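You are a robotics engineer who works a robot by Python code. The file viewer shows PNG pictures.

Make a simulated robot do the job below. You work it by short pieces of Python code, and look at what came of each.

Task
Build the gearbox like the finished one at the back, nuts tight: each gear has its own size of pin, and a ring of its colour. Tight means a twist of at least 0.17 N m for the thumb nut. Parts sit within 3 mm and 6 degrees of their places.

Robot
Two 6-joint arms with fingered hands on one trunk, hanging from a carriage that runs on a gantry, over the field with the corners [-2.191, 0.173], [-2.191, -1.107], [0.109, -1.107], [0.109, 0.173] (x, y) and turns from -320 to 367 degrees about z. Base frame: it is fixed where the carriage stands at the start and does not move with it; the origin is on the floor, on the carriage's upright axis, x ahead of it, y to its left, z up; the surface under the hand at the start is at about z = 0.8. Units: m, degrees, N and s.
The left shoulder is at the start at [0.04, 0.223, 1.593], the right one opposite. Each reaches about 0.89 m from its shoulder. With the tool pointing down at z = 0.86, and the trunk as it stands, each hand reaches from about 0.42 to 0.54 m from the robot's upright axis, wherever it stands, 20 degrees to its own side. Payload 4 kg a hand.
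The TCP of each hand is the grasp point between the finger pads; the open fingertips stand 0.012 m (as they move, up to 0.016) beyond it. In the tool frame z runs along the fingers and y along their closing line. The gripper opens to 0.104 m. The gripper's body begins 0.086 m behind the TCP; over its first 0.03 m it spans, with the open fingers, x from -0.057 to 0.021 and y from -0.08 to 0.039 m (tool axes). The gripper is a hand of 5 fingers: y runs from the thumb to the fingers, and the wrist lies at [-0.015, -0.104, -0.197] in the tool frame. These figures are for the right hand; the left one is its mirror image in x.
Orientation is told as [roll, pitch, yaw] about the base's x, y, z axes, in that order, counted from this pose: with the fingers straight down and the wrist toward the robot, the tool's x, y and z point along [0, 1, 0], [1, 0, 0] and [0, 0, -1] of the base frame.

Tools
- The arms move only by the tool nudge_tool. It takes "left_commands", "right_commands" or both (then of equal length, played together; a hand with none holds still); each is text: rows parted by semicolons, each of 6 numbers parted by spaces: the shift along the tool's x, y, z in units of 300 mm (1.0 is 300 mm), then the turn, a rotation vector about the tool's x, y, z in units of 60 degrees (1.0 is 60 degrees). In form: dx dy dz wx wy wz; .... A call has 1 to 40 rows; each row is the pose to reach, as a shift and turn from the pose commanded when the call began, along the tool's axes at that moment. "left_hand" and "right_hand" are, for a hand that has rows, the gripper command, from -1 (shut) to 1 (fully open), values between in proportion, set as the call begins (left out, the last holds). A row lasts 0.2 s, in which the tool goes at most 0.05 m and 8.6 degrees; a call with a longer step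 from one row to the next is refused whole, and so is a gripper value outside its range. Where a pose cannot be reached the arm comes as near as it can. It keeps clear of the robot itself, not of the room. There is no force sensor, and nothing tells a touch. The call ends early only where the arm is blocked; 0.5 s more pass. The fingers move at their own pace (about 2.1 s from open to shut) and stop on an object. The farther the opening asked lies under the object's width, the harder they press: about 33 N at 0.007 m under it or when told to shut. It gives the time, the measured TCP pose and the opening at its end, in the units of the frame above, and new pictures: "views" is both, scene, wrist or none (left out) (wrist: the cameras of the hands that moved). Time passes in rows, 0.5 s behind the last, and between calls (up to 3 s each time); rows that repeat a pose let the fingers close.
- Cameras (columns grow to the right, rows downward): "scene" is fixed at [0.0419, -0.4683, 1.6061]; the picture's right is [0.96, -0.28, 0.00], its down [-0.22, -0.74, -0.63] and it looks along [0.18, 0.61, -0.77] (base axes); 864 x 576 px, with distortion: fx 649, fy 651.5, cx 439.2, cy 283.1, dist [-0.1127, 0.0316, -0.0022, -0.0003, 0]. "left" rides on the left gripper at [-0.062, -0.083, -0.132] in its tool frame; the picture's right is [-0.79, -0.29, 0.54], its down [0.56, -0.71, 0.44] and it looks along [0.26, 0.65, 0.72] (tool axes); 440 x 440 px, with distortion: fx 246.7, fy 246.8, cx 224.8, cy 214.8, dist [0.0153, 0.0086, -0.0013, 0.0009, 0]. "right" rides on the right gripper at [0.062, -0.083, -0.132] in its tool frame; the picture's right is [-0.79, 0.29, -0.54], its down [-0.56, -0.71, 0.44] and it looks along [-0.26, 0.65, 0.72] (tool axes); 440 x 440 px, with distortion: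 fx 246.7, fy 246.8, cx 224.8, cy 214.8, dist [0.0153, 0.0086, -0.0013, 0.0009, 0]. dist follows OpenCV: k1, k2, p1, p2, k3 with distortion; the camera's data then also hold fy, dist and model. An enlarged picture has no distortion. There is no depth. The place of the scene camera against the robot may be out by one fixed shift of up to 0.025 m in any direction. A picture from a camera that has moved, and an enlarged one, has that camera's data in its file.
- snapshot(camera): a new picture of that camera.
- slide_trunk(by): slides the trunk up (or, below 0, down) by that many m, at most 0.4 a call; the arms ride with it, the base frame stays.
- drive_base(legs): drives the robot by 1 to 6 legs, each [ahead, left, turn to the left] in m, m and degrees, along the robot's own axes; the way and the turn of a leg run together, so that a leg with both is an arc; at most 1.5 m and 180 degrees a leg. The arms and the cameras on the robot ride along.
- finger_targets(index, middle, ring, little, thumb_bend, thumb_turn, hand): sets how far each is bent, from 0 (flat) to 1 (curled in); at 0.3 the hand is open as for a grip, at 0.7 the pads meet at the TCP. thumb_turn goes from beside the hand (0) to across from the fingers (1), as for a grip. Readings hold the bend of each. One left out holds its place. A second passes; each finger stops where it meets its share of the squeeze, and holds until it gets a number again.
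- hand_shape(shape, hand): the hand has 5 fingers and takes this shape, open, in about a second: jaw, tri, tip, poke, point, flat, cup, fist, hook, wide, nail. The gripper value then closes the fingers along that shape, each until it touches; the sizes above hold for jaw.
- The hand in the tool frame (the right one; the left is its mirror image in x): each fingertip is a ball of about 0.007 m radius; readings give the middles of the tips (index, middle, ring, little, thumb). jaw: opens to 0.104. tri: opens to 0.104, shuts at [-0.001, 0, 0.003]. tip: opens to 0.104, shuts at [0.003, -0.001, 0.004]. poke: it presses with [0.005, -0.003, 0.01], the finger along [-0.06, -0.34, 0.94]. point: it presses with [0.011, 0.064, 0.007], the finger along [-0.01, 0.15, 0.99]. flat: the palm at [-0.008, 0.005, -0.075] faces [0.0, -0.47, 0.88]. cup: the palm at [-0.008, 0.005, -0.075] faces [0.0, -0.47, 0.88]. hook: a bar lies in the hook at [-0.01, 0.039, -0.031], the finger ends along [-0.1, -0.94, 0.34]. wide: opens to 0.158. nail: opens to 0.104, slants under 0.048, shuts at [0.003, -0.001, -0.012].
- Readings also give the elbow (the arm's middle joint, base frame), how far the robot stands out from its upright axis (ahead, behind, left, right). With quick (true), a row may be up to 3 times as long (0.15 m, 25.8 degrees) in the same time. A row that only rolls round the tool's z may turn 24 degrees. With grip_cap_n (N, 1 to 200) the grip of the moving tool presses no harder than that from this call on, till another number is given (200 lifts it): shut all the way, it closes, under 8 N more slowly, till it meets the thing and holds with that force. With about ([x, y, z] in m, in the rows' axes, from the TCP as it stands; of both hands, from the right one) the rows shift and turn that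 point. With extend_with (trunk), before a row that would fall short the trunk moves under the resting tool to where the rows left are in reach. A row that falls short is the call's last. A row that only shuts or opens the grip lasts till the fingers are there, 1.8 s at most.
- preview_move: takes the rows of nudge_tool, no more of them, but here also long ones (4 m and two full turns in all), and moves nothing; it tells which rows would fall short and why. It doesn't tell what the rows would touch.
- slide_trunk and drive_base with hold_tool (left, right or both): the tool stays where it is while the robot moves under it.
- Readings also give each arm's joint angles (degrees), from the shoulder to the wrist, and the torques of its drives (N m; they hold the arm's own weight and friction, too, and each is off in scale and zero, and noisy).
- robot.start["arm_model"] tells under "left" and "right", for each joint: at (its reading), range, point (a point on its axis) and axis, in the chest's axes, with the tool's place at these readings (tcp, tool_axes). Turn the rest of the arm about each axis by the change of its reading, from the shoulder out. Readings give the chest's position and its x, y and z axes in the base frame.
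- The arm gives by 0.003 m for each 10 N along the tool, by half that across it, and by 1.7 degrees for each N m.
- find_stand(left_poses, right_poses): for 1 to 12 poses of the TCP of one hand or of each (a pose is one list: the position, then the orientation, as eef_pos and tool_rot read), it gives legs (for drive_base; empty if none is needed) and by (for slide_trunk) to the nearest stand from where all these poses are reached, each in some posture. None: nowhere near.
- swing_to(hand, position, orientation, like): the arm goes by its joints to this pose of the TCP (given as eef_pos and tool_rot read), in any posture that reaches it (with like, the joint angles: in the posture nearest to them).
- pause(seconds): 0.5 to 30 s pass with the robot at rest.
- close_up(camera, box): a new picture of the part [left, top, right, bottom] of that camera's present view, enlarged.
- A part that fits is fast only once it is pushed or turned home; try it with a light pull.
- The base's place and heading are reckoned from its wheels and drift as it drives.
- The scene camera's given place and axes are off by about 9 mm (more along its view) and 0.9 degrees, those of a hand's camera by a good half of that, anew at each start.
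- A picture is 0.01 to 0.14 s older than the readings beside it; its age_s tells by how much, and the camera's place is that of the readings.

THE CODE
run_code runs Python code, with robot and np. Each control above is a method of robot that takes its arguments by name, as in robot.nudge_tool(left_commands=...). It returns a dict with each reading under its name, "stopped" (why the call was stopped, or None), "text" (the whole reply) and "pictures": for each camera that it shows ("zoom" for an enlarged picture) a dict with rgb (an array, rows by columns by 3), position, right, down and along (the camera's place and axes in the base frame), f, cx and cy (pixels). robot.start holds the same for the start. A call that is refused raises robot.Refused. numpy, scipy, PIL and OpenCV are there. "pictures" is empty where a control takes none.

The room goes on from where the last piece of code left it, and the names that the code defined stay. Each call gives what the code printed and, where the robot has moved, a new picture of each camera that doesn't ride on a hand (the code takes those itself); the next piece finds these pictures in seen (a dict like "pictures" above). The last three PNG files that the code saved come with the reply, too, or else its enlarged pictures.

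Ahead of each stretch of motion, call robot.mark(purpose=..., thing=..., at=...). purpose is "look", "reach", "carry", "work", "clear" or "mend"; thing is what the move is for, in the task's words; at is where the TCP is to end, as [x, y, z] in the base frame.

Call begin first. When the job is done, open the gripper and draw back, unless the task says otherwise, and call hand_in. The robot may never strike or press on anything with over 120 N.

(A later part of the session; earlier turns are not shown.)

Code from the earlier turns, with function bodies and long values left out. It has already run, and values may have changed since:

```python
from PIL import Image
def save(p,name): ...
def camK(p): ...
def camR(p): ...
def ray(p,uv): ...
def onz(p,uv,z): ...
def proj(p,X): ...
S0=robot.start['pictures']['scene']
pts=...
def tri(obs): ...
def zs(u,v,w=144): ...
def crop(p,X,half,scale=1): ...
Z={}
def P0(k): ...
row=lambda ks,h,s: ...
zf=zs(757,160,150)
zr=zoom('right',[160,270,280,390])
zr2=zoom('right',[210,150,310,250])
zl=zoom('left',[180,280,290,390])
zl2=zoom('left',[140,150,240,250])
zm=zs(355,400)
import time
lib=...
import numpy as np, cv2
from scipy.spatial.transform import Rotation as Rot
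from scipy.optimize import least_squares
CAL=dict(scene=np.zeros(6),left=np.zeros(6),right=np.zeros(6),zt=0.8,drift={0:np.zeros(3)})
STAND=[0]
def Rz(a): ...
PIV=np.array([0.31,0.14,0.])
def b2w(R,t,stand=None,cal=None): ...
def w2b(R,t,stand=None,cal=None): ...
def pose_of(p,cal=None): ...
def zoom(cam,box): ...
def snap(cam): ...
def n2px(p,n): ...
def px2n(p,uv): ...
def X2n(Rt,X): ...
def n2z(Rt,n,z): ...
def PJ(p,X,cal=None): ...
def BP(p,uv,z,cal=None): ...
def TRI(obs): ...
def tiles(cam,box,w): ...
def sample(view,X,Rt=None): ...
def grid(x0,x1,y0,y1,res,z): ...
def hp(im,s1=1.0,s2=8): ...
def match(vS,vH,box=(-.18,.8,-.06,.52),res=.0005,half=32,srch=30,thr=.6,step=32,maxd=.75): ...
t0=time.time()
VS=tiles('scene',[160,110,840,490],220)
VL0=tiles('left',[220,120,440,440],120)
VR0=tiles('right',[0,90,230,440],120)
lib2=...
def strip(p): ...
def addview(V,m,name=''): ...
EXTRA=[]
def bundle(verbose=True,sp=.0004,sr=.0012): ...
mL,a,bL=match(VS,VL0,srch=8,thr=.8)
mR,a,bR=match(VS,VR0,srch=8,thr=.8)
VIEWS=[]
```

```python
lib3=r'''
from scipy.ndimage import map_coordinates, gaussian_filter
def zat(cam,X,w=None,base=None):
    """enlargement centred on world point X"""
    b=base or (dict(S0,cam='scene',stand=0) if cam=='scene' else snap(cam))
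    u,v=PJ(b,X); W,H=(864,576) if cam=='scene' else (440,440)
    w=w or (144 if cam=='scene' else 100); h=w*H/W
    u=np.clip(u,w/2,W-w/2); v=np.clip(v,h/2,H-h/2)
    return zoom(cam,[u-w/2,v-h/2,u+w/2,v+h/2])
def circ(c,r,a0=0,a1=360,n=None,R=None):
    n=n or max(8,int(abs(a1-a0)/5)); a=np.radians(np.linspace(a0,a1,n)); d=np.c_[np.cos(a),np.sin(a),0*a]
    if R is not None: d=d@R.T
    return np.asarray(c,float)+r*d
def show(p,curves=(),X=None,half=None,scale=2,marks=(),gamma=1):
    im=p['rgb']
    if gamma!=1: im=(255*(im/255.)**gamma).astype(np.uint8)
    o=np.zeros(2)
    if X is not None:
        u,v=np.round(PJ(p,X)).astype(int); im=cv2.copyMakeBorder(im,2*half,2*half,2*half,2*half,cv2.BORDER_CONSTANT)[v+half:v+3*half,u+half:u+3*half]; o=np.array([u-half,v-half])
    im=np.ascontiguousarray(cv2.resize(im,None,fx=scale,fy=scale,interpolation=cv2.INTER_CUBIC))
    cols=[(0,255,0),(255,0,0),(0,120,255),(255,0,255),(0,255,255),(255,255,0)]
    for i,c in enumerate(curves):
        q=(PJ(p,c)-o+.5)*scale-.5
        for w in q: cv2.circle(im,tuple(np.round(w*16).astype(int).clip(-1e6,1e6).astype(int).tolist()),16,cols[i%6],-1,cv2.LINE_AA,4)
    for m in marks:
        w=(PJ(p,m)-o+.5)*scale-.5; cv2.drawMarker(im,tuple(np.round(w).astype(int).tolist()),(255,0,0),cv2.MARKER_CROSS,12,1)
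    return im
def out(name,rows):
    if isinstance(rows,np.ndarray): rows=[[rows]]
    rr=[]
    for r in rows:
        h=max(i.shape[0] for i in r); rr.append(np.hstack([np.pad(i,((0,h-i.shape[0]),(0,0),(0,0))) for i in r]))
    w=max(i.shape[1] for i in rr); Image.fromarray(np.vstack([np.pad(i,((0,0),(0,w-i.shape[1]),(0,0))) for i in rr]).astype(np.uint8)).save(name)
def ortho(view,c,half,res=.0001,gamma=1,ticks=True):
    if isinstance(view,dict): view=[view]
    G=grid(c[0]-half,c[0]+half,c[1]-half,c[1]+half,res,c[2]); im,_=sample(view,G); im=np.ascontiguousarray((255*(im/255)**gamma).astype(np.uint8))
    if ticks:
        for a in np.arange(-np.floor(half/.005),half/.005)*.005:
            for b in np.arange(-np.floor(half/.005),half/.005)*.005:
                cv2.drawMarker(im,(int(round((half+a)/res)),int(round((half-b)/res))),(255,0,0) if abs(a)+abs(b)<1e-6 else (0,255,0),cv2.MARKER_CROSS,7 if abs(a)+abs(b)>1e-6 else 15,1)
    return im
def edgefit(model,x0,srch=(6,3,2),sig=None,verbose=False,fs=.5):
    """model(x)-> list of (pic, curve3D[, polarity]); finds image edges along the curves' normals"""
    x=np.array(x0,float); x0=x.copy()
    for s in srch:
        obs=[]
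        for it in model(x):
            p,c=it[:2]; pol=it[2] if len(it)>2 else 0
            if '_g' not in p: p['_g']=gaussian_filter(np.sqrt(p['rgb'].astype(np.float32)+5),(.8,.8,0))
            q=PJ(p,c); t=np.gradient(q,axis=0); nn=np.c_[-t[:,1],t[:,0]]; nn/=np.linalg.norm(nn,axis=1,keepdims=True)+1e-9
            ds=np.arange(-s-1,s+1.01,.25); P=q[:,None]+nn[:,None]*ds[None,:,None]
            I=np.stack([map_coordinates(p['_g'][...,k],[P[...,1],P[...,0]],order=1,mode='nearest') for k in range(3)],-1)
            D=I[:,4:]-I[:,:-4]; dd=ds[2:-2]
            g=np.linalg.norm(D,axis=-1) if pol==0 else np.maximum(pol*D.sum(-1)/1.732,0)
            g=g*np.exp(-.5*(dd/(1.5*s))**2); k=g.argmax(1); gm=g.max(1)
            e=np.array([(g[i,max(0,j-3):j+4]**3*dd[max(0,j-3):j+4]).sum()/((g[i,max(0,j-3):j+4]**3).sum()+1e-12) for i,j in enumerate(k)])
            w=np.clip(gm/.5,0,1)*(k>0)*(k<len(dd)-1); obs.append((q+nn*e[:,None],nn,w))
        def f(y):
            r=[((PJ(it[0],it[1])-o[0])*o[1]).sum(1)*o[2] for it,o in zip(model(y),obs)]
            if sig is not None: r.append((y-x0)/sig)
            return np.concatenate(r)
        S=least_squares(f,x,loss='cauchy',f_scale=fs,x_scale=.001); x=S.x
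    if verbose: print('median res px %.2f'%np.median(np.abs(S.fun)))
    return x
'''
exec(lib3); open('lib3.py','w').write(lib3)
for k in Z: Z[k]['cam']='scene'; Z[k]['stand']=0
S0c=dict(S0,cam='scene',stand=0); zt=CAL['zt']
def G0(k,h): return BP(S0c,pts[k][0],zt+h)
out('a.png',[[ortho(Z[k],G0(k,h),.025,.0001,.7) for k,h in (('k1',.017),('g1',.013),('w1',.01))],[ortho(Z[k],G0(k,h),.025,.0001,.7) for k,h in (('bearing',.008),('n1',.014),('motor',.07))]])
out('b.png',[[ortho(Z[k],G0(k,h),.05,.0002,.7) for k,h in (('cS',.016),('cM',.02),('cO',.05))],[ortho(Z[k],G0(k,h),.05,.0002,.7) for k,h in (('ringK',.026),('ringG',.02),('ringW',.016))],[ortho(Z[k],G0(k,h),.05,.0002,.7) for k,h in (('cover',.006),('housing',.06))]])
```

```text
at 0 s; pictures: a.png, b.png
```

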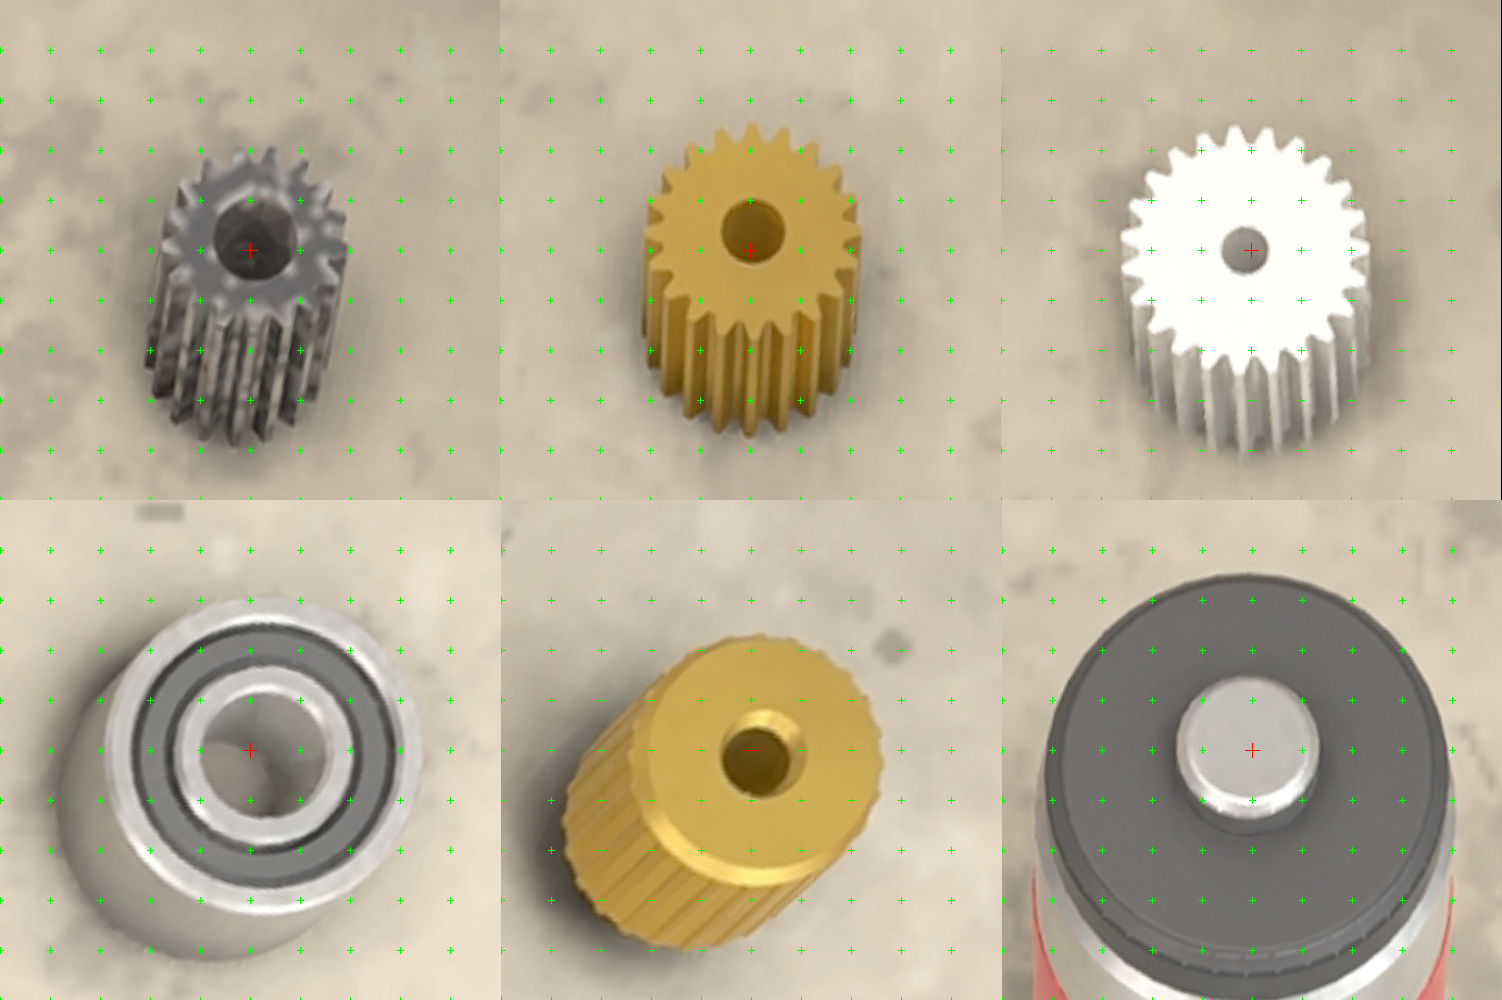

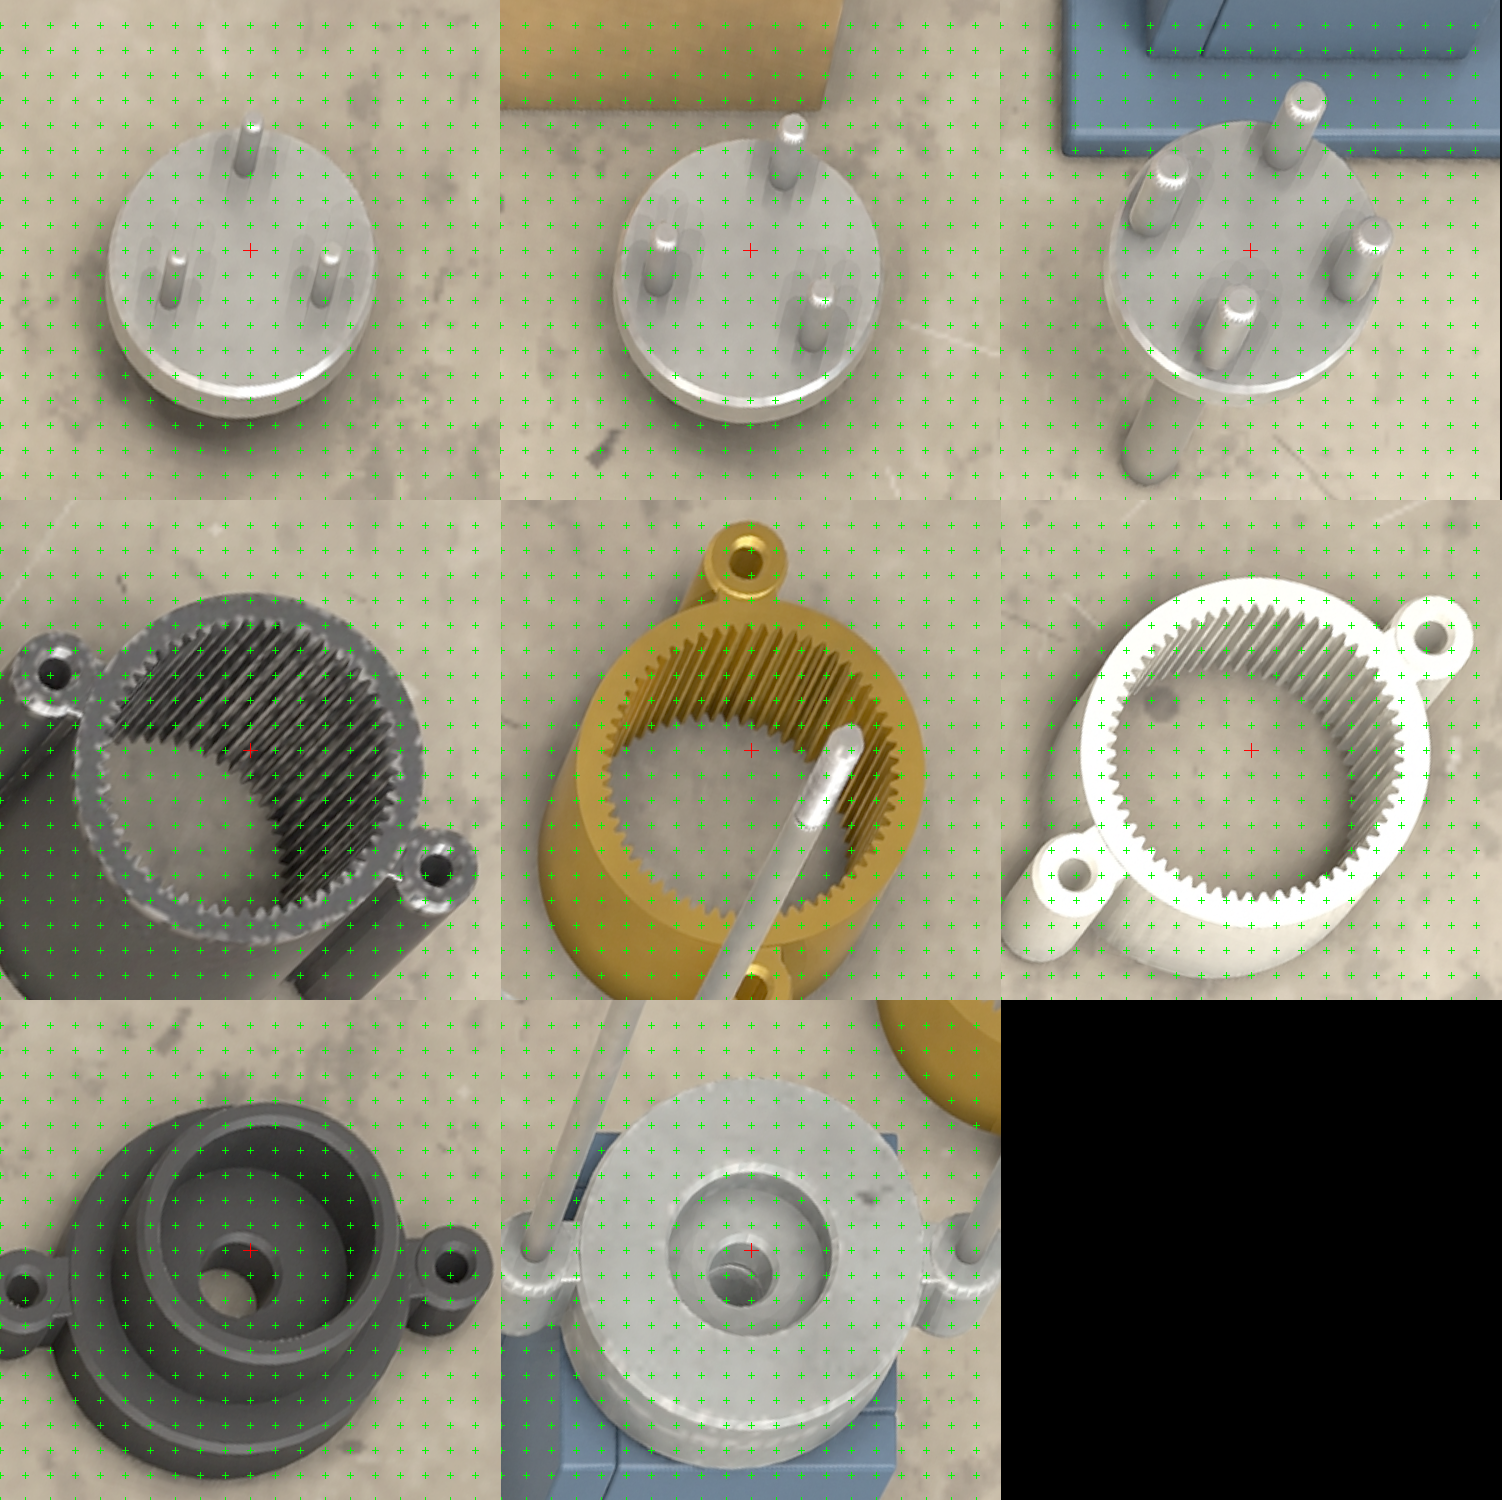

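```python
lib4=r'''
AM=robot.start['arm_model']; JI=[0,1,3,4,5,6]
R0T=np.array([[0,1,0],[1,0,0],[0,0,-1.]]).T
def rpy2R(r): return Rot.from_euler('xyz',r,degrees=True).as_matrix()@R0T
def R2rpy(R): return Rot.from_matrix(R@R0T.T).as_euler('xyz',degrees=True)
def Ryaw(a): return Rz(np.radians(a))@R0T
def rod(a,t):
    K=np.array([[0,-a[2],a[1]],[a[2],0,-a[0]],[-a[1],a[0],0]]); return np.eye(3)+np.sin(t)*K+(1-np.cos(t))*K@K
ARM={}
for h in AM:
    m=AM[h]; ax=np.array(m['axis'])[JI]; ax/=np.linalg.norm(ax,axis=1,keepdims=True)
    ARM[h]=dict(ax=ax,pt=np.array(m['point'])[JI],at=np.array(m['at'])[JI],rng=np.array(m['range'])[JI],t=np.array(m['tcp']),R=Rot.from_matrix(np.array(m['tool_axes']).T).as_matrix())
def fk(h,q):
    m=ARM[h]; R=np.eye(3); t=np.zeros(3); A=[];P=[]
    for a,p,d in zip(m['ax'],m['pt'],np.radians(q-m['at'])):
        A.append(R@a);P.append(R@p+t); r=rod(a,d); t=R@(p-r@p)+t; R=R@r
    return R@m['R'],R@m['t']+t,np.array(A),np.array(P)
def ik(h,R,t,q0,it=40):
    q=np.array(q0,float); m=ARM[h]
    for _ in range(it):
        Rc,tc,A,P=fk(h,q); e=np.r_[t-tc,.3*Rot.from_matrix(R@Rc.T).as_rotvec()]
        J=np.vstack([np.cross(A,tc-P).T,.3*A.T])
        if np.linalg.norm(e)<1e-5: break
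        d=np.degrees(J.T@np.linalg.solve(J@J.T+1e-5*np.eye(6),e)); d*=min(1,25/np.abs(d).max()); q=np.clip(q+d,m['rng'][:,0],m['rng'][:,1])
    marg=np.minimum(q-m['rng'][:,0],m['rng'][:,1]-q).min()
    return q,np.linalg.norm(e),marg,np.linalg.svd(J)[1][-1],P
def ikw(h,R,t,stand,q0):
    D=Rz(np.radians(stand[2])); c=np.array([stand[0],stand[1],stand[3]])
    q,e,mg,sv,P=ik(h,D.T@R,D.T@(np.asarray(t)-c),q0); return q,e,mg,sv,P@D.T+c
def allik(h,R,t,stand):
    res=[]
    for s in ([20,20,70,0,-40,0],[20,20,70,90,-60,0],[20,20,70,-90,-60,0],[20,20,70,150,45,-150],[20,20,70,-150,45,150],[20,20,70,90,60,-90],[20,20,70,-90,60,90],[20,20,70,0,40,0]):
        r=ikw(h,R,t,stand,s)
        if r[1]<1e-4 and not any(np.abs(r[0]-o[0]).max()<2 for o in res): res.append(r)
    return res
'''
exec(lib4); open('lib4.py','w').write(lib4)
for st in ([.109,-.28,70,1.42],):
  for h,name,t in (('left','housing',[.312,.135,.87]),('right','housing',[.312,.135,.87]),('left','g3',[-.05,.04,.81]),('left','cS',[.21,.36,.82]),('left','w3',[.115,-.03,.81]),('right','bearing',[.487,-.03,.81]),('right','ringK',[.66,.18,.82]),('right','cover',[.52,.255,.81])):
    print(h,name)
    for y in (-30,0,30,55,90,125,150,180):
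        print('  ',y,[ (np.round(r[0]).astype(int).tolist(),int(r[2]),round(r[3],3),round(r[4][2][2],2)) for r in allik(h,Ryaw(y),t,st)])
```

```text
left housing
   -30 [([23, -13, 54, -155, 82, 81], 9, np.float64(0.092), np.float64(1.12))]
   0 [([12, -14, 71, -158, 69, 106], 5, np.float64(0.119), np.float64(1.1))]
   30 []
   55 []
   90 []
   125 []
   150 []
   180 []
right housing
   -30 []
   0 []
   30 []
   55 [([-5, -22, 97, 149, 55, -165], 1, np.float64(0.121), np.float64(1.1))]
   90 []
   125 [([5, -21, 89, 10, -74, -58], 2, np.float64(0.141), np.float64(1.1)), ([6, -4, 81, -151, 67, 118], 12, np.float64(0.126), np.float64(1.08))]
   150 [([13, -17, 82, 20, -87, -77], 6, np.float64(0.135), np.float64(1.1)), ([13, -2, 71, -145, 79, 95], 18, np.float64(0.123), np.float64(1.09))]
   180 [([23, -16, 68, 22, -100, -101], 7, np.float64(0.106), np.float64(1.13)), ([24, -3, 56, -148, 92, 69], 15, np.float64(0.099), np.float64(1.12))]
left g3
   -30 [([-17, 17, 103, 53, -90, -97], 24, np.float64(0.124), np.float64(1.1)), ([-15, 26, 82, -116, 80, 66], 34, np.float64(0.134), np.float64(1.11))]
   0 [([-26, 19, 109, 53, -68, -73], 34, np.float64(0.112), np.float64(1.11)), ([-25, 29, 88, -109, 58, 87], 41, np.float64(0.106), np.float64(1.13))]
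   30 [([-34, 13, 113, 38, -50, -47], 31, np.float64(0.107), np.float64(1.12)), ([-33, 28, 94, -115, 37, 116], 33, np.float64(0.067), np.float64(1.15))]
   55 [([-37, 4, 112, 16, -40, -21], 26, np.float64(0.118), np.float64(1.13)), ([-36, 27, 102, -145, 28, 162], 9, np.float64(0.058), np.float64(1.15))]
   90 [([-37, -9, 105, -26, -34, 30], 14, np.float64(0.08), np.float64(1.13))]
   125 [([-32, -16, 98, -54, -49, 75], 7, np.float64(0.09), np.float64(1.12)), ([-33, 3, 115, 148, 64, -113], 15, np.float64(0.114), np.float64(1.12))]
   150 [([-26, -19, 94, -58, -66, 95], 4, np.float64(0.116), np.float64(1.11)), ([-27, -3, 112, 140, 79, -96], 19, np.float64(0.115), np.float64(1.1))]
   180 [([-17, -18, 89, -53, -87, 117], 4, np.float64(0.143), np.float64(1.1)), ([-18, -3, 106, 142, 100, -73], 15, np.float64(0.12), np.float64(1.08))]
left cS
   -30 []
   0 []
   30 []
   55 [([35, -11, 34, -4, -33, -9], 11, np.float64(0.053), np.float64(1.16)), ([35, 0, 30, -162, 31, 152], 2, np.float64(0.043), np.float64(1.16))]
   90 [([37, -14, 19, -54, -33, 65], 8, np.float64(0.03), np.float64(1.17)), ([34, -6, 40, 153, 42, -143], 11, np.float64(0.054), np.float64(1.15))]
   125 []
   150 []
   180 []
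left w3
   -30 [([-17, -18, 103, 19, -94, -104], 5, np.float64(0.122), np.float64(1.1)), ([-17, 1, 91, -142, 84, 73], 21, np.float64(0.141), np.float64(1.08))]
   0 [([-26, -19, 109, 20, -76, -84], 3, np.float64(0.122), np.float64(1.11)), ([-25, 1, 97, -139, 63, 95], 24, np.float64(0.118), np.float64(1.1))]
   30 [([-33, -2, 102, -148, 44, 120], 16, np.float64(0.093), np.float64(1.12))]
   55 []
   90 []
   125 []
   150 []
   180 []
right bearing
   -30 [([-1, -14, 74, -50, -85, 111], 9, np.float64(0.131), np.float64(1.09)), ([-2, -1, 92, 142, 96, -82], 19, np.float64(0.142), np.float64(1.08))]
   0 [([-10, -13, 83, -52, -66, 86], 9, np.float64(0.119), np.float64(1.08)), ([-11, 1, 100, 145, 78, -106], 18, np.float64(0.13), np.float64(1.08))]
   30 [([-16, -10, 91, -40, -49, 55], 13, np.float64(0.097), np.float64(1.09)), ([-17, 9, 103, 161, 60, -130], 3, np.float64(0.129), np.float64(1.09))]
   55 [([-18, -5, 97, -17, -43, 21], 18, np.float64(0.104), np.float64(1.08))]
   90 [([-17, 7, 101, 21, -50, -25], 29, np.float64(0.121), np.float64(1.08)), ([-17, 24, 88, -136, 38, 147], 24, np.float64(0.074), np.float64(1.11))]
   125 [([-10, 15, 97, 47, -66, -61], 38, np.float64(0.121), np.float64(1.09)), ([-9, 25, 76, -114, 56, 100], 47, np.float64(0.102), np.float64(1.11))]
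   150 [([-3, 16, 90, 53, -82, -84], 33, np.float64(0.13), np.float64(1.09)), ([-1, 24, 68, -115, 73, 78], 41, np.float64(0.116), np.float64(1.11))]
   180 [([7, 12, 79, 46, -100, -110], 14, np.float64(0.114), np.float64(1.09)), ([9, 21, 59, -127, 91, 54], 23, np.float64(0.107), np.float64(1.11))]
right ringK
   -30 []
   0 []
   30 [([34, 3, 30, -34, -38, 61], 25, np.float64(0.047), np.float64(1.15))]
   55 [([30, 6, 40, -5, -34, 17], 29, np.float64(0.065), np.float64(1.14))]
   90 [([39, 12, 31, 39, -41, -48], 28, np.float64(0.028), np.float64(1.18))]
   125 []
   150 []
   180 []
right cover
   -30 []
   0 []
   30 [([44, -2, 22, 142, 43, -116], 19, np.float64(0.011), np.float64(1.19))]
   55 [([37, -7, 22, -38, -28, 46], 15, np.float64(0.029), np.float64(1.16))]
   90 [([40, -3, 26, 17, -32, -31], 20, np.float64(0.029), np.float64(1.18))]
   125 []
   150 []
   180 []
at 0 s; pictures: none, as the robot has not moved
```

```python
HC=np.array([.312,.135])
def segd(a,b,c,d):
    s=np.linspace(0,1,25)[:,None]; P=a+(b-a)*s; u=d-c; t=np.clip((P-c)@u/(u@u+1e-12),0,1)[:,None]; return np.linalg.norm(P-c-t*u,axis=1).min()
CS=pose_of(VS[0])[1]
def tasks(h):
    sg=1
    T=[('H',[*HC,.87],[y]) for y in ((60,90,125,150) if h=='right' else (30,55,90,120))]
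    T+=[('N',[HC[0]+dx,HC[1],.95],[y]) for dx in (-.043,.043) for y in (20,160)]
    any_=[0,30,60,90,120,150,180]
    T+=[(n,t,any_) for n,t in (('g3',[-.05,.04,.81]),('w1',[0,.185,.81]),('cS',[.21,.36,.82]),('w3',[.115,-.03,.81]),('bearing',[.487,-.03,.81]),('n2',[.62,-.035,.81]))]
    T+=[('K',[.66,.18,.82],[40,63,85]),('G',[.4,.25,.82],[-15,0,20,160,180]),('C',[.52,.255,.81],[70,93,115])]
    return T
def score(h,st,verbose=False):
    tot=[]
    for n,t,ys in tasks(h):
        best=-30
        ys=sorted(ys,key=lambda y:abs(y-70))
        for y in ys:
            q,e,mg,sv,P=ikw(h,Ryaw(y),t,st,[10,20,80,0,-50,0])
            s=min(mg,sv*300,abs(q[4])-10,(P[2][2]-1.03)*400) if e<1e-4 else -e*300
            if s>best: best=s; bq=(y,np.round(q),P[2][2])
            if best>20: break
        if verbose: print(n,round(best,1),bq)
        tot.append(best)
    return min(tot)+.1*np.mean(np.minimum(tot,25))
def vis(st):
    D=Rz(np.radians(st[2])); c=np.array([st[0],st[1],st[3]]); H=np.r_[HC,.87]
    return min(segd(CS,H,c-[0,0,.15],c+[0,0,1])-.11,segd(CS,H,c+D@[.03,-.223,0],c+D@[.03,.223,0])-.09)
from scipy.optimize import minimize
t0=time.time()
for h,x0 in (('right',[0,-.3,120,1.42]),('right',[-.05,-.15,130,1.42]),('left',[.1,-.35,20,1.42])):
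    f=lambda x:-score(h,[min(x[0],.105),x[1],x[2],x[3]])
    s=minimize(f,x0,method='Nelder-Mead',options=dict(maxfev=90,initial_simplex=np.vstack([x0,x0+np.diag([-.06,.06,12,.05])])))
    print(h,s.x,-s.fun,'vis',vis(s.x),time.time()-t0); score(h,[min(s.x[0],.105),*s.x[1:]],True)
```

```text
right [  0.0526  -0.3499 116.171    1.461 ] 12.161126064957976 vis -0.06981750158387215 13.577860355377197
H 36.6 (60, array([-21.,  16.,  96., -21., -59.,  73.]), np.float64(1.1419158127515507))
H 30.9 (90, array([-27.,  24.,  98.,  -4., -41.,  46.]), np.float64(1.1682048373778406))
H 22.3 (125, array([-29.,  36.,  99.,  37., -32.,  -5.]), np.float64(1.203512688442009))
H 22.4 (150, array([-24.,  44.,  96.,  70., -40., -46.]), np.float64(1.2221218233001643))
N 17.4 (20, array([ -7.,   5., 101., -32., -98.,  93.]), np.float64(1.1173468815640266))
N 23.7 (160, array([-27.,  53., 111.,  70., -45., -39.]), np.float64(1.262855715205093))
N 18.9 (20, array([-15.,  21., 105., -16., -96., 100.]), np.float64(1.1440826033860976))
N 11.2 (160, array([-40.,  74., 103., 104., -27., -60.]), np.float64(1.3677703917687323))
g3 10.3 (180, array([ -0., -13.,  80.,  23., -65., -73.]), np.float64(1.1252000392745614))
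w1 20.6 (150, array([ 11.,  -2.,  67.,  24., -48., -45.]), np.float64(1.1289945338893492))
cS 13.3 (90, array([ 28.,  13.,  30.,  -6., -25.,  28.]), np.float64(1.1799744870275197))
w3 20.9 (150, array([-29.,  -2., 104.,  26., -46., -49.]), np.float64(1.1458256833006302))
bearing 22.1 (30, array([-44.,  25.,  88., -23., -52., 119.]), np.float64(1.2151300927197572))
n2 24.1 (0, array([-42.,  37.,  76.,   3., -56., 134.]), np.float64(1.2373300025304415))
K 11.1 (40, array([ -4.,  41.,  33.,  12., -21.,  71.]), np.float64(1.199862886637743))
G 25.3 (20, array([ 10.,  20.,  50., -19., -63., 101.]), np.float64(1.148685881648766))
C 10.4 (70, array([  1.,  35.,  43.,  19., -20.,  37.]), np.float64(1.1812086333418026))
right [ -0.072   -0.2283 100.5487   1.434 ] 6.378606142513613 vis 0.042859161315960265 30.275793313980103
H 33.3 (60, array([-33.,  24., 106., -14., -51.,  64.]), np.float64(1.1523580911355231))
H 23.5 (90, array([-38.,  35., 107.,   6., -33.,  36.]), np.float64(1.192162881862692))
H 17.8 (125, array([-38.,  49., 106.,  56., -28., -21.]), np.float64(1.2381560618839853))
H 21.8 (150, array([-31.,  54., 100.,  86., -42., -62.]), np.float64(1.245119096358298))
N 23.2 (20, array([-19.,   7., 117., -30., -92.,  81.]), np.float64(1.1018401004304335))
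N 11.2 (160, array([-40.,  73., 117.,  90., -34., -54.]), np.float64(1.3373913064164746))
N 25.4 (20, array([-27.,  30., 117., -11., -90.,  95.]), np.float64(1.153376599166878))
N 4.6 (160, array([-48.,  91., 100., 143., -29., -98.]), np.float64(1.4158650091007825))
g3 4.9 (180, array([-19., -18., 102.,  20., -80., -89.]), np.float64(1.1151274506829973))
w1 20.0 (180, array([  2.,  -3.,  85.,  34., -81., -83.]), np.float64(1.0918620828750563))
cS 28.2 (60, array([ 13.,   6.,  60., -25., -46.,  54.]), np.float64(1.106744761834919))
w3 22.6 (150, array([-43.,   8., 115.,  41., -50., -63.]), np.float64(1.1656666193622547))
bearing 21.6 (0, array([-44.,  35.,  90.,  -8., -62., 127.]), np.float64(1.2101766884755176))
n2 23.7 (0, array([-42.,  45.,  70.,   5., -43., 123.]), np.float64(1.2343494695545267))
K 4.5 (40, array([  8.,  44.,  26.,  38., -19.,  27.]), np.float64(1.1927414067541666))
G 33.5 (20, array([ -0.,  21.,  68., -17., -63.,  89.]), np.float64(1.113729971884786))
C 14.1 (70, array([ -1.,  39.,  53.,  39., -25.,  10.]), np.float64(1.1665778146595671))
left [ 0.1054 -0.3273 23.5632  1.4333] -18.369613472575374 vis -0.10881172332923365 45.37065601348877
H 30.1 (30, array([-19.,  12., 106.,   4., -51.,  13.]), np.float64(1.1053470749525787))
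H 26.4 (55, array([-17.,   4., 103., -20., -55.,  40.]), np.float64(1.0958866052848244))
H 19.3 (90, array([-10.,  -4.,  94., -39., -72.,  74.]), np.float64(1.089841647337452))
H 17.6 (120, array([ -1.,  -5.,  86., -42., -90.,  99.]), np.float64(1.0902342097536843))
N 19.2 (20, array([-31.,  30., 125.,  16., -54.,  16.]), np.float64(1.1627948686523486))
N -19.5 (160, array([   5.,   -1.,   96.,  -31., -115.,  124.]), np.float64(1.0928217927312482))
N 27.3 (20, array([-12.,  15., 117.,  13., -66.,   3.]), np.float64(1.1022779209485958))
N -13.3 (160, array([  17.,   -5.,   79.,  -33., -115.,  128.]), np.float64(1.1154929206028397))
g3 17.0 (150, array([-49.,   5., 104., -24., -81., 139.]), np.float64(1.185750725371637))
w1 23.1 (120, array([-43.,  24.,  97., -19., -67., 121.]), np.float64(1.1823712309184933))
cS 23.4 (60, array([-11.,  33.,  72.,   9., -33.,  45.]), np.float64(1.1457100604720267))
w3 13.4 (0, array([-53.,  10., 114.,  31., -28., -37.]), np.float64(1.2036291169774571))
bearing 8.5 (0, array([  2., -14.,  79.,   2., -47., -29.]), np.float64(1.1010988025860617))
n2 6.9 (0, array([ 27., -16.,  40.,  -4., -34., -18.]), np.float64(1.154031639575272))
K -19.5 (40, array([ 38.,  -5.,  30., -10., -33.,  20.]), np.float64(1.232624584916968))
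G 29.0 (20, array([  7.,  18.,  71.,  27., -43., -14.]), np.float64(1.1129288006038887))
C 3.6 (70, array([ 40.,   3.,  10., -48., -31.,  82.]), np.float64(1.1911514652313104))
at 0 s; pictures: none, as the robot has not moved
```

```python
def tasks(h):
    T=[('H',[*HC,.87],[y]) for y in (-60,-90,-125)]
    any_=[-150,-120,-90,-60,-30,0,30,60]
    T+=[(n,t,any_) for n,t in (('g3',[-.05,.04,.81]),('k4',[-.015,.02,.81]),('w1',[0,.185,.81]),('cS',[.21,.36,.82]),('w3',[.115,-.03,.81]),('motor',[.055,-.02,.85]),('bearing',[.487,-.03,.81]),('n2',[.62,-.035,.81]))]
    T+=[('K',[.66,.18,.82],[-140,-117,-95,40,63,85]),('G',[.4,.25,.82],[-30,0,20]),('C',[.52,.255,.81],[-110,-87,-60,70,93])]
    return T
def table(h,st):
    for n,t,ys in tasks(h):
        s=''
        if n=='H' and ys[0]==-60: ys=range(-160,130,20)
        elif n=='H': continue
        for y in ys:
            q,e,mg,sv,P=ikw(h,Ryaw(y),t,st,[10,20,80,0,-50,0])
            s+=' %d:%s'%(y,'--' if e>1e-4 else '%d/%d/%d'%(mg,sv*1000,q[4]))
        print(n,s)
for st in ([-.15,-.1,-20,1.43],[-.1,-.15,-10,1.43],[-.1,-.05,-35,1.45],[-.2,-.15,-5,1.42]):
    print(st,'vis %.2f'%vis(st)); table('left',st)
```

```text
[-0.15, -0.1, -20, 1.43] vis 0.20
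H  -160:-- -140:5/96/-109 -120:18/103/-96 -100:34/108/-80 -80:45/110/-64 -60:39/98/-51 -40:36/104/-45 -20:36/121/-45 0:37/125/-50 20:31/121/-58 40:26/126/-68 60:23/136/-80 80:22/145/-92 100:11/144/-103 120:1/134/-113
g3  -150:13/105/-100 -120:19/106/-81 -90:11/105/-57 -60:5/92/-36 -30:2/67/-18 0:-- 30:-- 60:--
k4  -150:11/107/-103 -120:19/108/-85 -90:17/107/-62 -60:10/102/-41 -30:3/81/-22 0:-- 30:-- 60:--
w1  -150:23/104/-88 -120:15/98/-62 -90:7/69/-38 -60:2/46/-19 -30:1/43/-7 0:2/29/-13 30:5/52/-29 60:10/89/-49
cS  -150:17/65/-97 -120:31/62/-83 -90:40/66/-63 -60:27/68/-37 -30:17/9/-8 0:-- 30:20/71/-32 60:27/124/-58
w3  -150:5/125/-109 -120:19/122/-93 -90:20/118/-73 -60:13/119/-53 -30:2/111/-35 0:-- 30:-- 60:--
motor  -150:0/96/-114 -120:15/97/-97 -90:16/100/-75 -60:8/109/-55 -30:-- 0:-- 30:-- 60:--
bearing  -150:-- -120:-- -90:-- -60:31/60/-53 -30:26/95/-41 0:21/77/-37 30:17/68/-48 60:--
n2  -150:-- -120:-- -90:-- -60:-- -30:-- 0:-- 30:-- 60:--
K  -140:-- -117:-- -95:-- 40:-- 63:-- 85:--
G  -30:57/71/-37 0:52/90/-35 20:47/107/-42
C  -110:-- -87:-- -60:-- 70:-- 93:--
[-0.1, -0.15, -10, 1.43] vis 0.11
H  -160:-- -140:-- -120:10/106/-104 -100:25/112/-89 -80:41/117/-73 -60:40/106/-59 -40:36/105/-51 -20:34/117/-48 0:35/127/-49 20:29/120/-54 40:23/121/-63 60:20/130/-73 80:19/142/-86 100:16/148/-98 120:5/141/-109
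g3  -150:13/104/-101 -120:17/105/-83 -90:9/102/-59 -60:3/85/-37 -30:-- 0:-- 30:0/51/-21 60:--
k4  -150:9/105/-105 -120:22/105/-88 -90:14/105/-64 -60:8/96/-43 -30:4/79/-24 0:-- 30:4/46/-21 60:--
w1  -150:22/102/-92 -120:17/100/-67 -90:9/73/-42 -60:2/39/-21 -30:0/34/-7 0:-- 30:3/41/-24 60:8/78/-43
cS  -150:10/59/-103 -120:21/54/-93 -90:39/60/-75 -60:38/70/-49 -30:26/33/-20 0:22/29/-8 30:24/62/-26 60:31/117/-52
w3  -150:2/121/-112 -120:16/117/-98 -90:20/115/-78 -60:16/115/-57 -30:6/116/-38 0:-- 30:-- 60:--
motor  -150:-- -120:13/92/-101 -90:19/96/-79 -60:14/102/-57 -30:2/113/-39 0:-- 30:-- 60:--
bearing  -150:-- -120:-- -90:-- -60:26/75/-58 -30:21/107/-45 0:15/82/-38 30:12/77/-46 60:10/52/-61
n2  -150:-- -120:-- -90:-- -60:-- -30:-- 0:-- 30:-- 60:--
K  -140:-- -117:-- -95:-- 40:-- 63:-- 85:--
G  -30:56/79/-44 0:49/93/-37 20:44/107/-41
C  -110:-- -87:-- -60:-- 70:-- 93:--
[-0.1, -0.05, -35, 1.45] vis 0.19
H  -160:13/102/-101 -140:30/99/-84 -120:38/95/-66 -100:30/82/-48 -80:24/66/-33 -60:20/75/-27 -40:20/93/-27 -20:22/91/-33 0:25/97/-43 20:29/110/-55 40:26/122/-69 60:24/132/-83 80:18/138/-96 100:6/137/-108 120:--
g3  -150:4/118/-83 -120:9/116/-64 -90:4/97/-43 -60:0/60/-22 -30:-- 0:1/74/-24 30:-- 60:--
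k4  -150:5/117/-87 -120:9/117/-68 -90:8/105/-46 -60:2/73/-25 -30:-- 0:0/63/-22 30:-- 60:--
w1  -150:10/112/-73 -120:4/91/-50 -90:-- -60:-- -30:-- 0:-- 30:0/67/-33 60:4/86/-48
cS  -150:22/80/-68 -120:17/76/-55 -90:-- -60:7/72/34 -30:0/11/11 0:-- 30:5/60/-32 60:11/112/-55
w3  -150:14/123/-97 -120:17/120/-77 -90:14/116/-56 -60:6/108/-36 -30:-- 0:-- 30:-- 60:--
motor  -150:5/101/-100 -120:8/104/-80 -90:6/110/-58 -60:-- -30:-- 0:-- 30:-- 60:--
bearing  -150:-- -120:25/14/-77 -90:42/77/-64 -60:39/95/-47 -30:32/102/-38 0:26/91/-42 30:22/99/-57 60:20/82/-73
n2  -150:-- -120:-- -90:-- -60:-- -30:29/35/-27 0:22/31/-26 30:-- 60:--
K  -140:-- -117:-- -95:-- 40:-- 63:-- 85:--
G  -30:28/41/-13 0:30/62/-25 20:33/94/-40
C  -110:-- -87:-- -60:40/35/-50 70:47/89/-67 93:38/60/-76
[-0.2, -0.15, -5, 1.42] vis 0.19
H  -160:-- -140:10/22/-104 -120:10/51/-104 -100:18/75/-96 -80:28/98/-86 -60:40/116/-74 -40:41/123/-64 -20:36/128/-58 0:30/132/-55 20:25/125/-57 40:21/123/-63 60:18/128/-72 80:17/124/-82 100:17/109/-93 120:13/88/-101
g3  -150:0/105/-114 -120:16/105/-98 -90:26/105/-74 -60:18/103/-53 -30:13/106/-35 0:5/70/-20 30:2/37/-22 60:--
k4  -150:-- -120:13/110/-101 -90:27/109/-79 -60:24/108/-58 -30:14/114/-40 0:2/76/-24 30:-- 60:--
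w1  -150:5/108/-109 -120:26/109/-88 -90:30/100/-62 -60:20/72/-38 -30:15/73/-24 0:16/71/-21 30:18/66/-33 60:21/99/-52
cS  -150:-- -120:-- -90:-- -60:46/54/-68 -30:56/68/-43 0:48/68/-30 30:50/99/-38 60:48/124/-56
w3  -150:0/134/-114 -120:10/138/-104 -90:19/130/-87 -60:16/125/-68 -30:7/126/-50 0:-- 30:-- 60:--
motor  -150:-- -120:4/104/-110 -90:19/104/-91 -60:14/106/-71 -30:3/117/-53 0:-- 30:-- 60:--
bearing  -150:-- -120:-- -90:-- -60:-- -30:-- 0:-- 30:-- 60:--
n2  -150:-- -120:-- -90:-- -60:-- -30:-- 0:-- 30:-- 60:--
K  -140:-- -117:-- -95:-- 40:-- 63:-- 85:--
G  -30:35/35/-49 0:41/77/-39 20:37/91/-38
C  -110:-- -87:-- -60:-- 70:-- 93:--
at 0 s; pictures: none, as the robot has not moved
```

```python
def az(p,c): t=pose_of(p)[1]; return np.degrees(np.arctan2(t[1]-c[1],t[0]-c[0]))
def front(p,c,r,w=75): a=az(p,c); return circ(c,r,a-w,a+w)
def back(p,c,r,w=75): a=az(p,c)+180; return circ(c,r,a-w,a+w)
def sides(p,c,r,z0,z1,n=12):
    t=pose_of(p)[1]; d=t[:2]-np.array(c[:2]); a=np.arctan2(d[1],d[0]); b=np.arccos(r/np.linalg.norm(d))
    return [np.c_[np.full(n,c[0]+r*np.cos(a+s*b)),np.full(n,c[1]+r*np.sin(a+s*b)),np.linspace(z0,z1,n)] for s in (-1,1)]
V=lambda x,y,z: np.array([x,y,z],float)
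zt=CAL['zt']
# bearing
p=Z['bearing']; c=G0('bearing',.008)+[.0013,-.0005,0]
def mB(x): return [(p,circ(V(x[0],x[1],zt+x[2]),x[3])),(p,circ(V(x[0],x[1],zt+x[2]),x[4])),(p,front(p,V(x[0],x[1],zt+.0005),x[5])),(p,back(p,V(x[0],x[1],zt+x[2]-.0005),x[5]))]+[(p,s) for s in sides(p,x,x[5],zt+.002,zt+.007)]
xB=edgefit(mB,[c[0],c[1],.008,.0132,.0088,.016],verbose=True); print('bearing',xB)
iB=show(p,[m[1] for m in mB(xB)],V(xB[0],xB[1],zt+.005),90,4)
# housing
p=zat('scene',V(.312,.135,.875)); ZH=p
iH=show(p,[],None,None,2)
out('a.png',[[iB]]); out('b.png',[[iH]])
print(PJ(p,V(.312,.135,.86)))
```

```text
median res px 0.16
bearing [ 0.4894 -0.0322  0.0097  0.0132  0.0089  0.0159]
[424.7491 329.5153]
at 0 s; pictures: a.png, b.png
```

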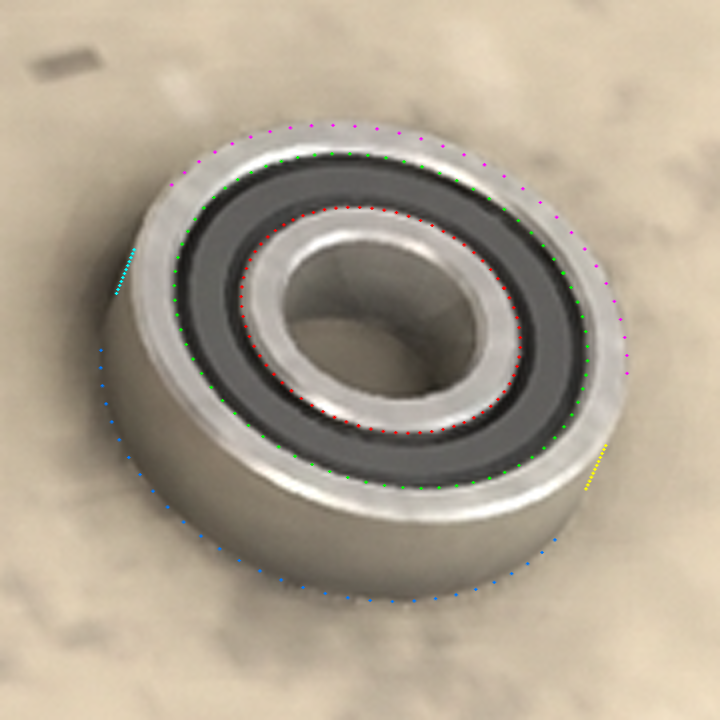

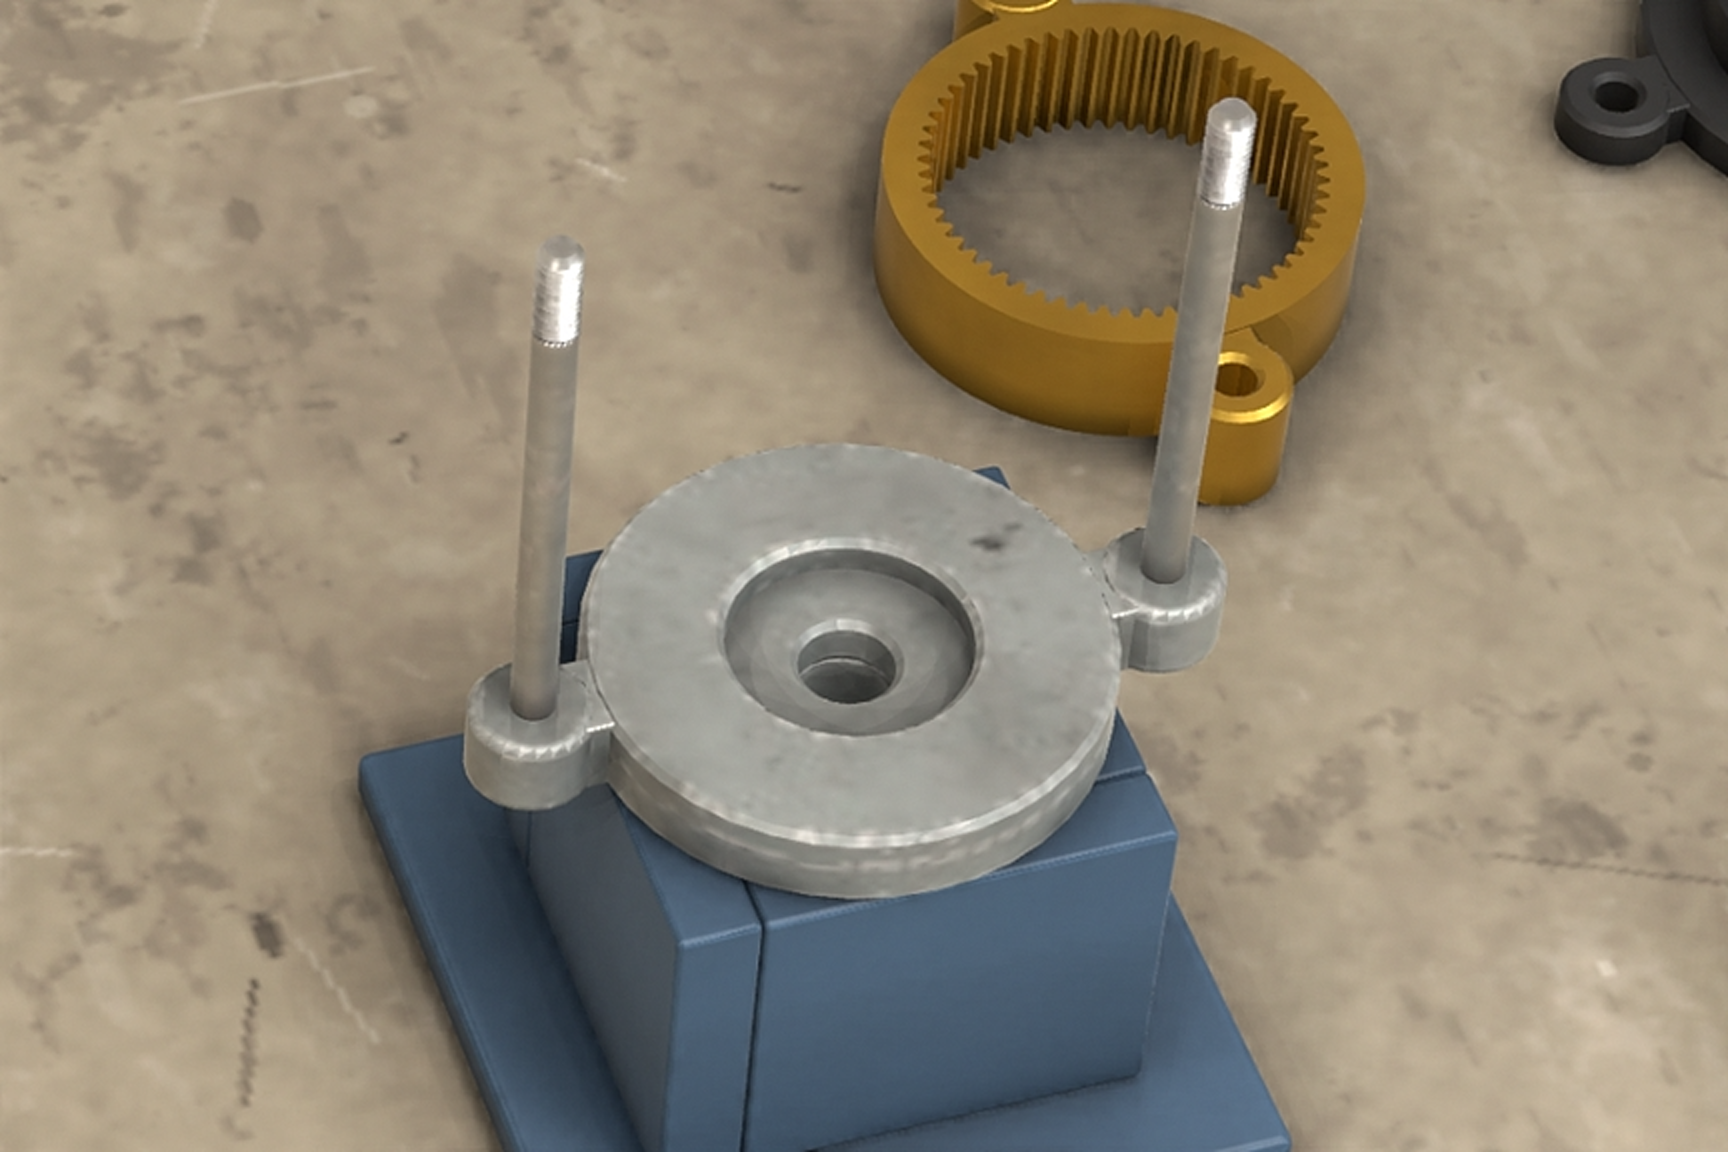

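```python
pF=zat('scene',V(.31,.12,.82))
line=lambda a,b,n=15: np.linspace(a,b,n)
# foot plate: centre cx,cy, half w, thickness
def mF(x):
    cx,cy,w,t=x
    return [(pF,line(V(cx-.01,cy-w,zt),V(cx+w-.004,cy-w,zt))),(pF,line(V(cx-w,cy-w+.004,zt),V(cx-w,cy+w-.004,zt))),(pF,line(V(cx+w,cy-w+.004,zt+t),V(cx+w,cy-.01,zt+t))),(pF,line(V(cx-w+.003,cy+w,zt+t),V(cx-w+.012,cy+w,zt+t)))]
xF=edgefit(mF,[.3125,.134,.05,.006],srch=(14,6,3),verbose=True); print('foot',xF)
p=ZH
def mH(x):
    cx,cy,zh,ro,rp,s,a,zs,d,rh=x; c=V(cx,cy,zh); u=V(np.cos(a),np.sin(a),0)
    L=[(p,back(p,c-[0,0,.0007],ro,55)),(p,front(p,c,rp+.0008,50)),(p,back(p,c-[0,0,.0008],rp,60)),(p,back(p,c-[0,0,d],rp,30)),(p,front(p,c-[0,0,d],rh+.0006,50)),(p,back(p,c-[0,0,d+.0007],rh,50))]
    for sg in (-1,1):
        L+=[(p,q) for q in sides(p,c+sg*s*u,.003,zh+.008,zh+.055)]+[(p,front(p,c+sg*s*u,.003,60))]
    return L
c=BP(p,[850/2,635/2],zt+.064); print(c)
xH=edgefit(mH,[c[0],c[1],c[2],.035,.016,.043,0,.94,.005,.0065],sig=[1,1,1e-6,1,1,1,1,1,1,1],verbose=True); print('housing',xH)
for zz in (.058,.06,.062,.064,.066): print(zz,BP(p,PJ(p,xH[:3]),zt+zz))
# stud tops
for sg,uv,uv2 in ((-1,(562/2,243/2),(556/2,333/2)),(1,(1234/2,105/2),(1220/2,196/2))):
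    b=xH[:3]+sg*xH[5]*V(np.cos(xH[6]),np.sin(xH[6]),0); zz=np.arange(0,.1,.0001); q=PJ(p,b+zz[:,None]*V(0,0,1))
    print('stud',zz[np.linalg.norm(q-uv,axis=1).argmin()],zz[np.linalg.norm(q-uv2,axis=1).argmin()])
out('a.png',[[show(pF,[m[1] for m in mF(xF)],scale=1.5)]]); out('b.png',[[show(p,[m[1] for m in mH(xH)],scale=1.6)]])
```

```text
median res px 0.18
foot [0.3106 0.1329 0.0495 0.0069]
[0.3128 0.1374 0.8618]
Traceback (most recent call last):
  File "code14", line 17, in <module>
    xH=edgefit(mH,[c[0],c[1],c[2],.035,.016,.043,0,.94,.005,.0065],sig=[1,1,1e-6,1,1,1,1,1,1,1],verbose=True); print('housing',xH)
ValueError: operands could not be broadcast together with shapes (20,2) (19,2)
at 0 s; pictures: 071_zoom.png
```

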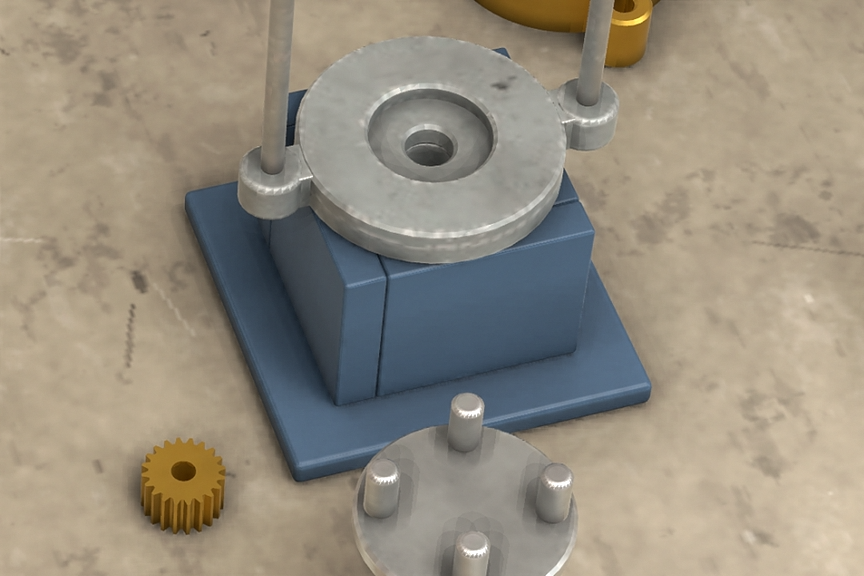

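```python
def circ(c,r,a0=0,a1=360,n=None,R=None):
    n=n or max(8,int(abs(a1-a0)/5+.01)); a=np.radians(np.linspace(a0,a1,n)); d=np.c_[np.cos(a),np.sin(a),0*a]
    if R is not None: d=d@R.T
    return np.asarray(c,float)+r*d
c=BP(p,[850/2,635/2],zt+.069)
xH=edgefit(mH,[c[0],c[1],c[2],.035,.016,.043,0,.94,.005,.0065],sig=[1,1,1e-6,1,1,1,1,1,1,1],verbose=True); print('housing',xH)
for zz in (.066,.068,.07,.072): print(zz,BP(p,PJ(p,xH[:3]),zt+zz))
for sg,uv,uv2 in ((-1,(562/2,243/2),(556/2,333/2)),(1,(1234/2,105/2),(1220/2,196/2))):
    b=xH[:3]+sg*xH[5]*V(np.cos(xH[6]),np.sin(xH[6]),0); zz=np.arange(0,.1,.0001); q=PJ(p,b+zz[:,None]*V(0,0,1))
    print('stud',zz[np.linalg.norm(q-uv,axis=1).argmin()],zz[np.linalg.norm(q-uv2,axis=1).argmin()])
out('a.png',[[show(pF,[m[1] for m in mF(xF)],scale=1.2)]]); out('b.png',[[show(p,[m[1] for m in mH(xH)],scale=1.6)]])
```

```text
median res px 0.30
housing [ 0.3109  0.1334  0.8668  0.0345  0.0162  0.0429 -0.0043  0.94    0.0053  0.0063]
0.066 [0.312  0.1359 0.8638]
0.068 [0.3113 0.1342 0.8658]
0.07 [0.3105 0.1326 0.8678]
0.072 [0.3098 0.1309 0.8698]
stud 0.08320000000000001 0.0678
stud 0.0833 0.06770000000000001
at 0 s; pictures: a.png, b.png
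```

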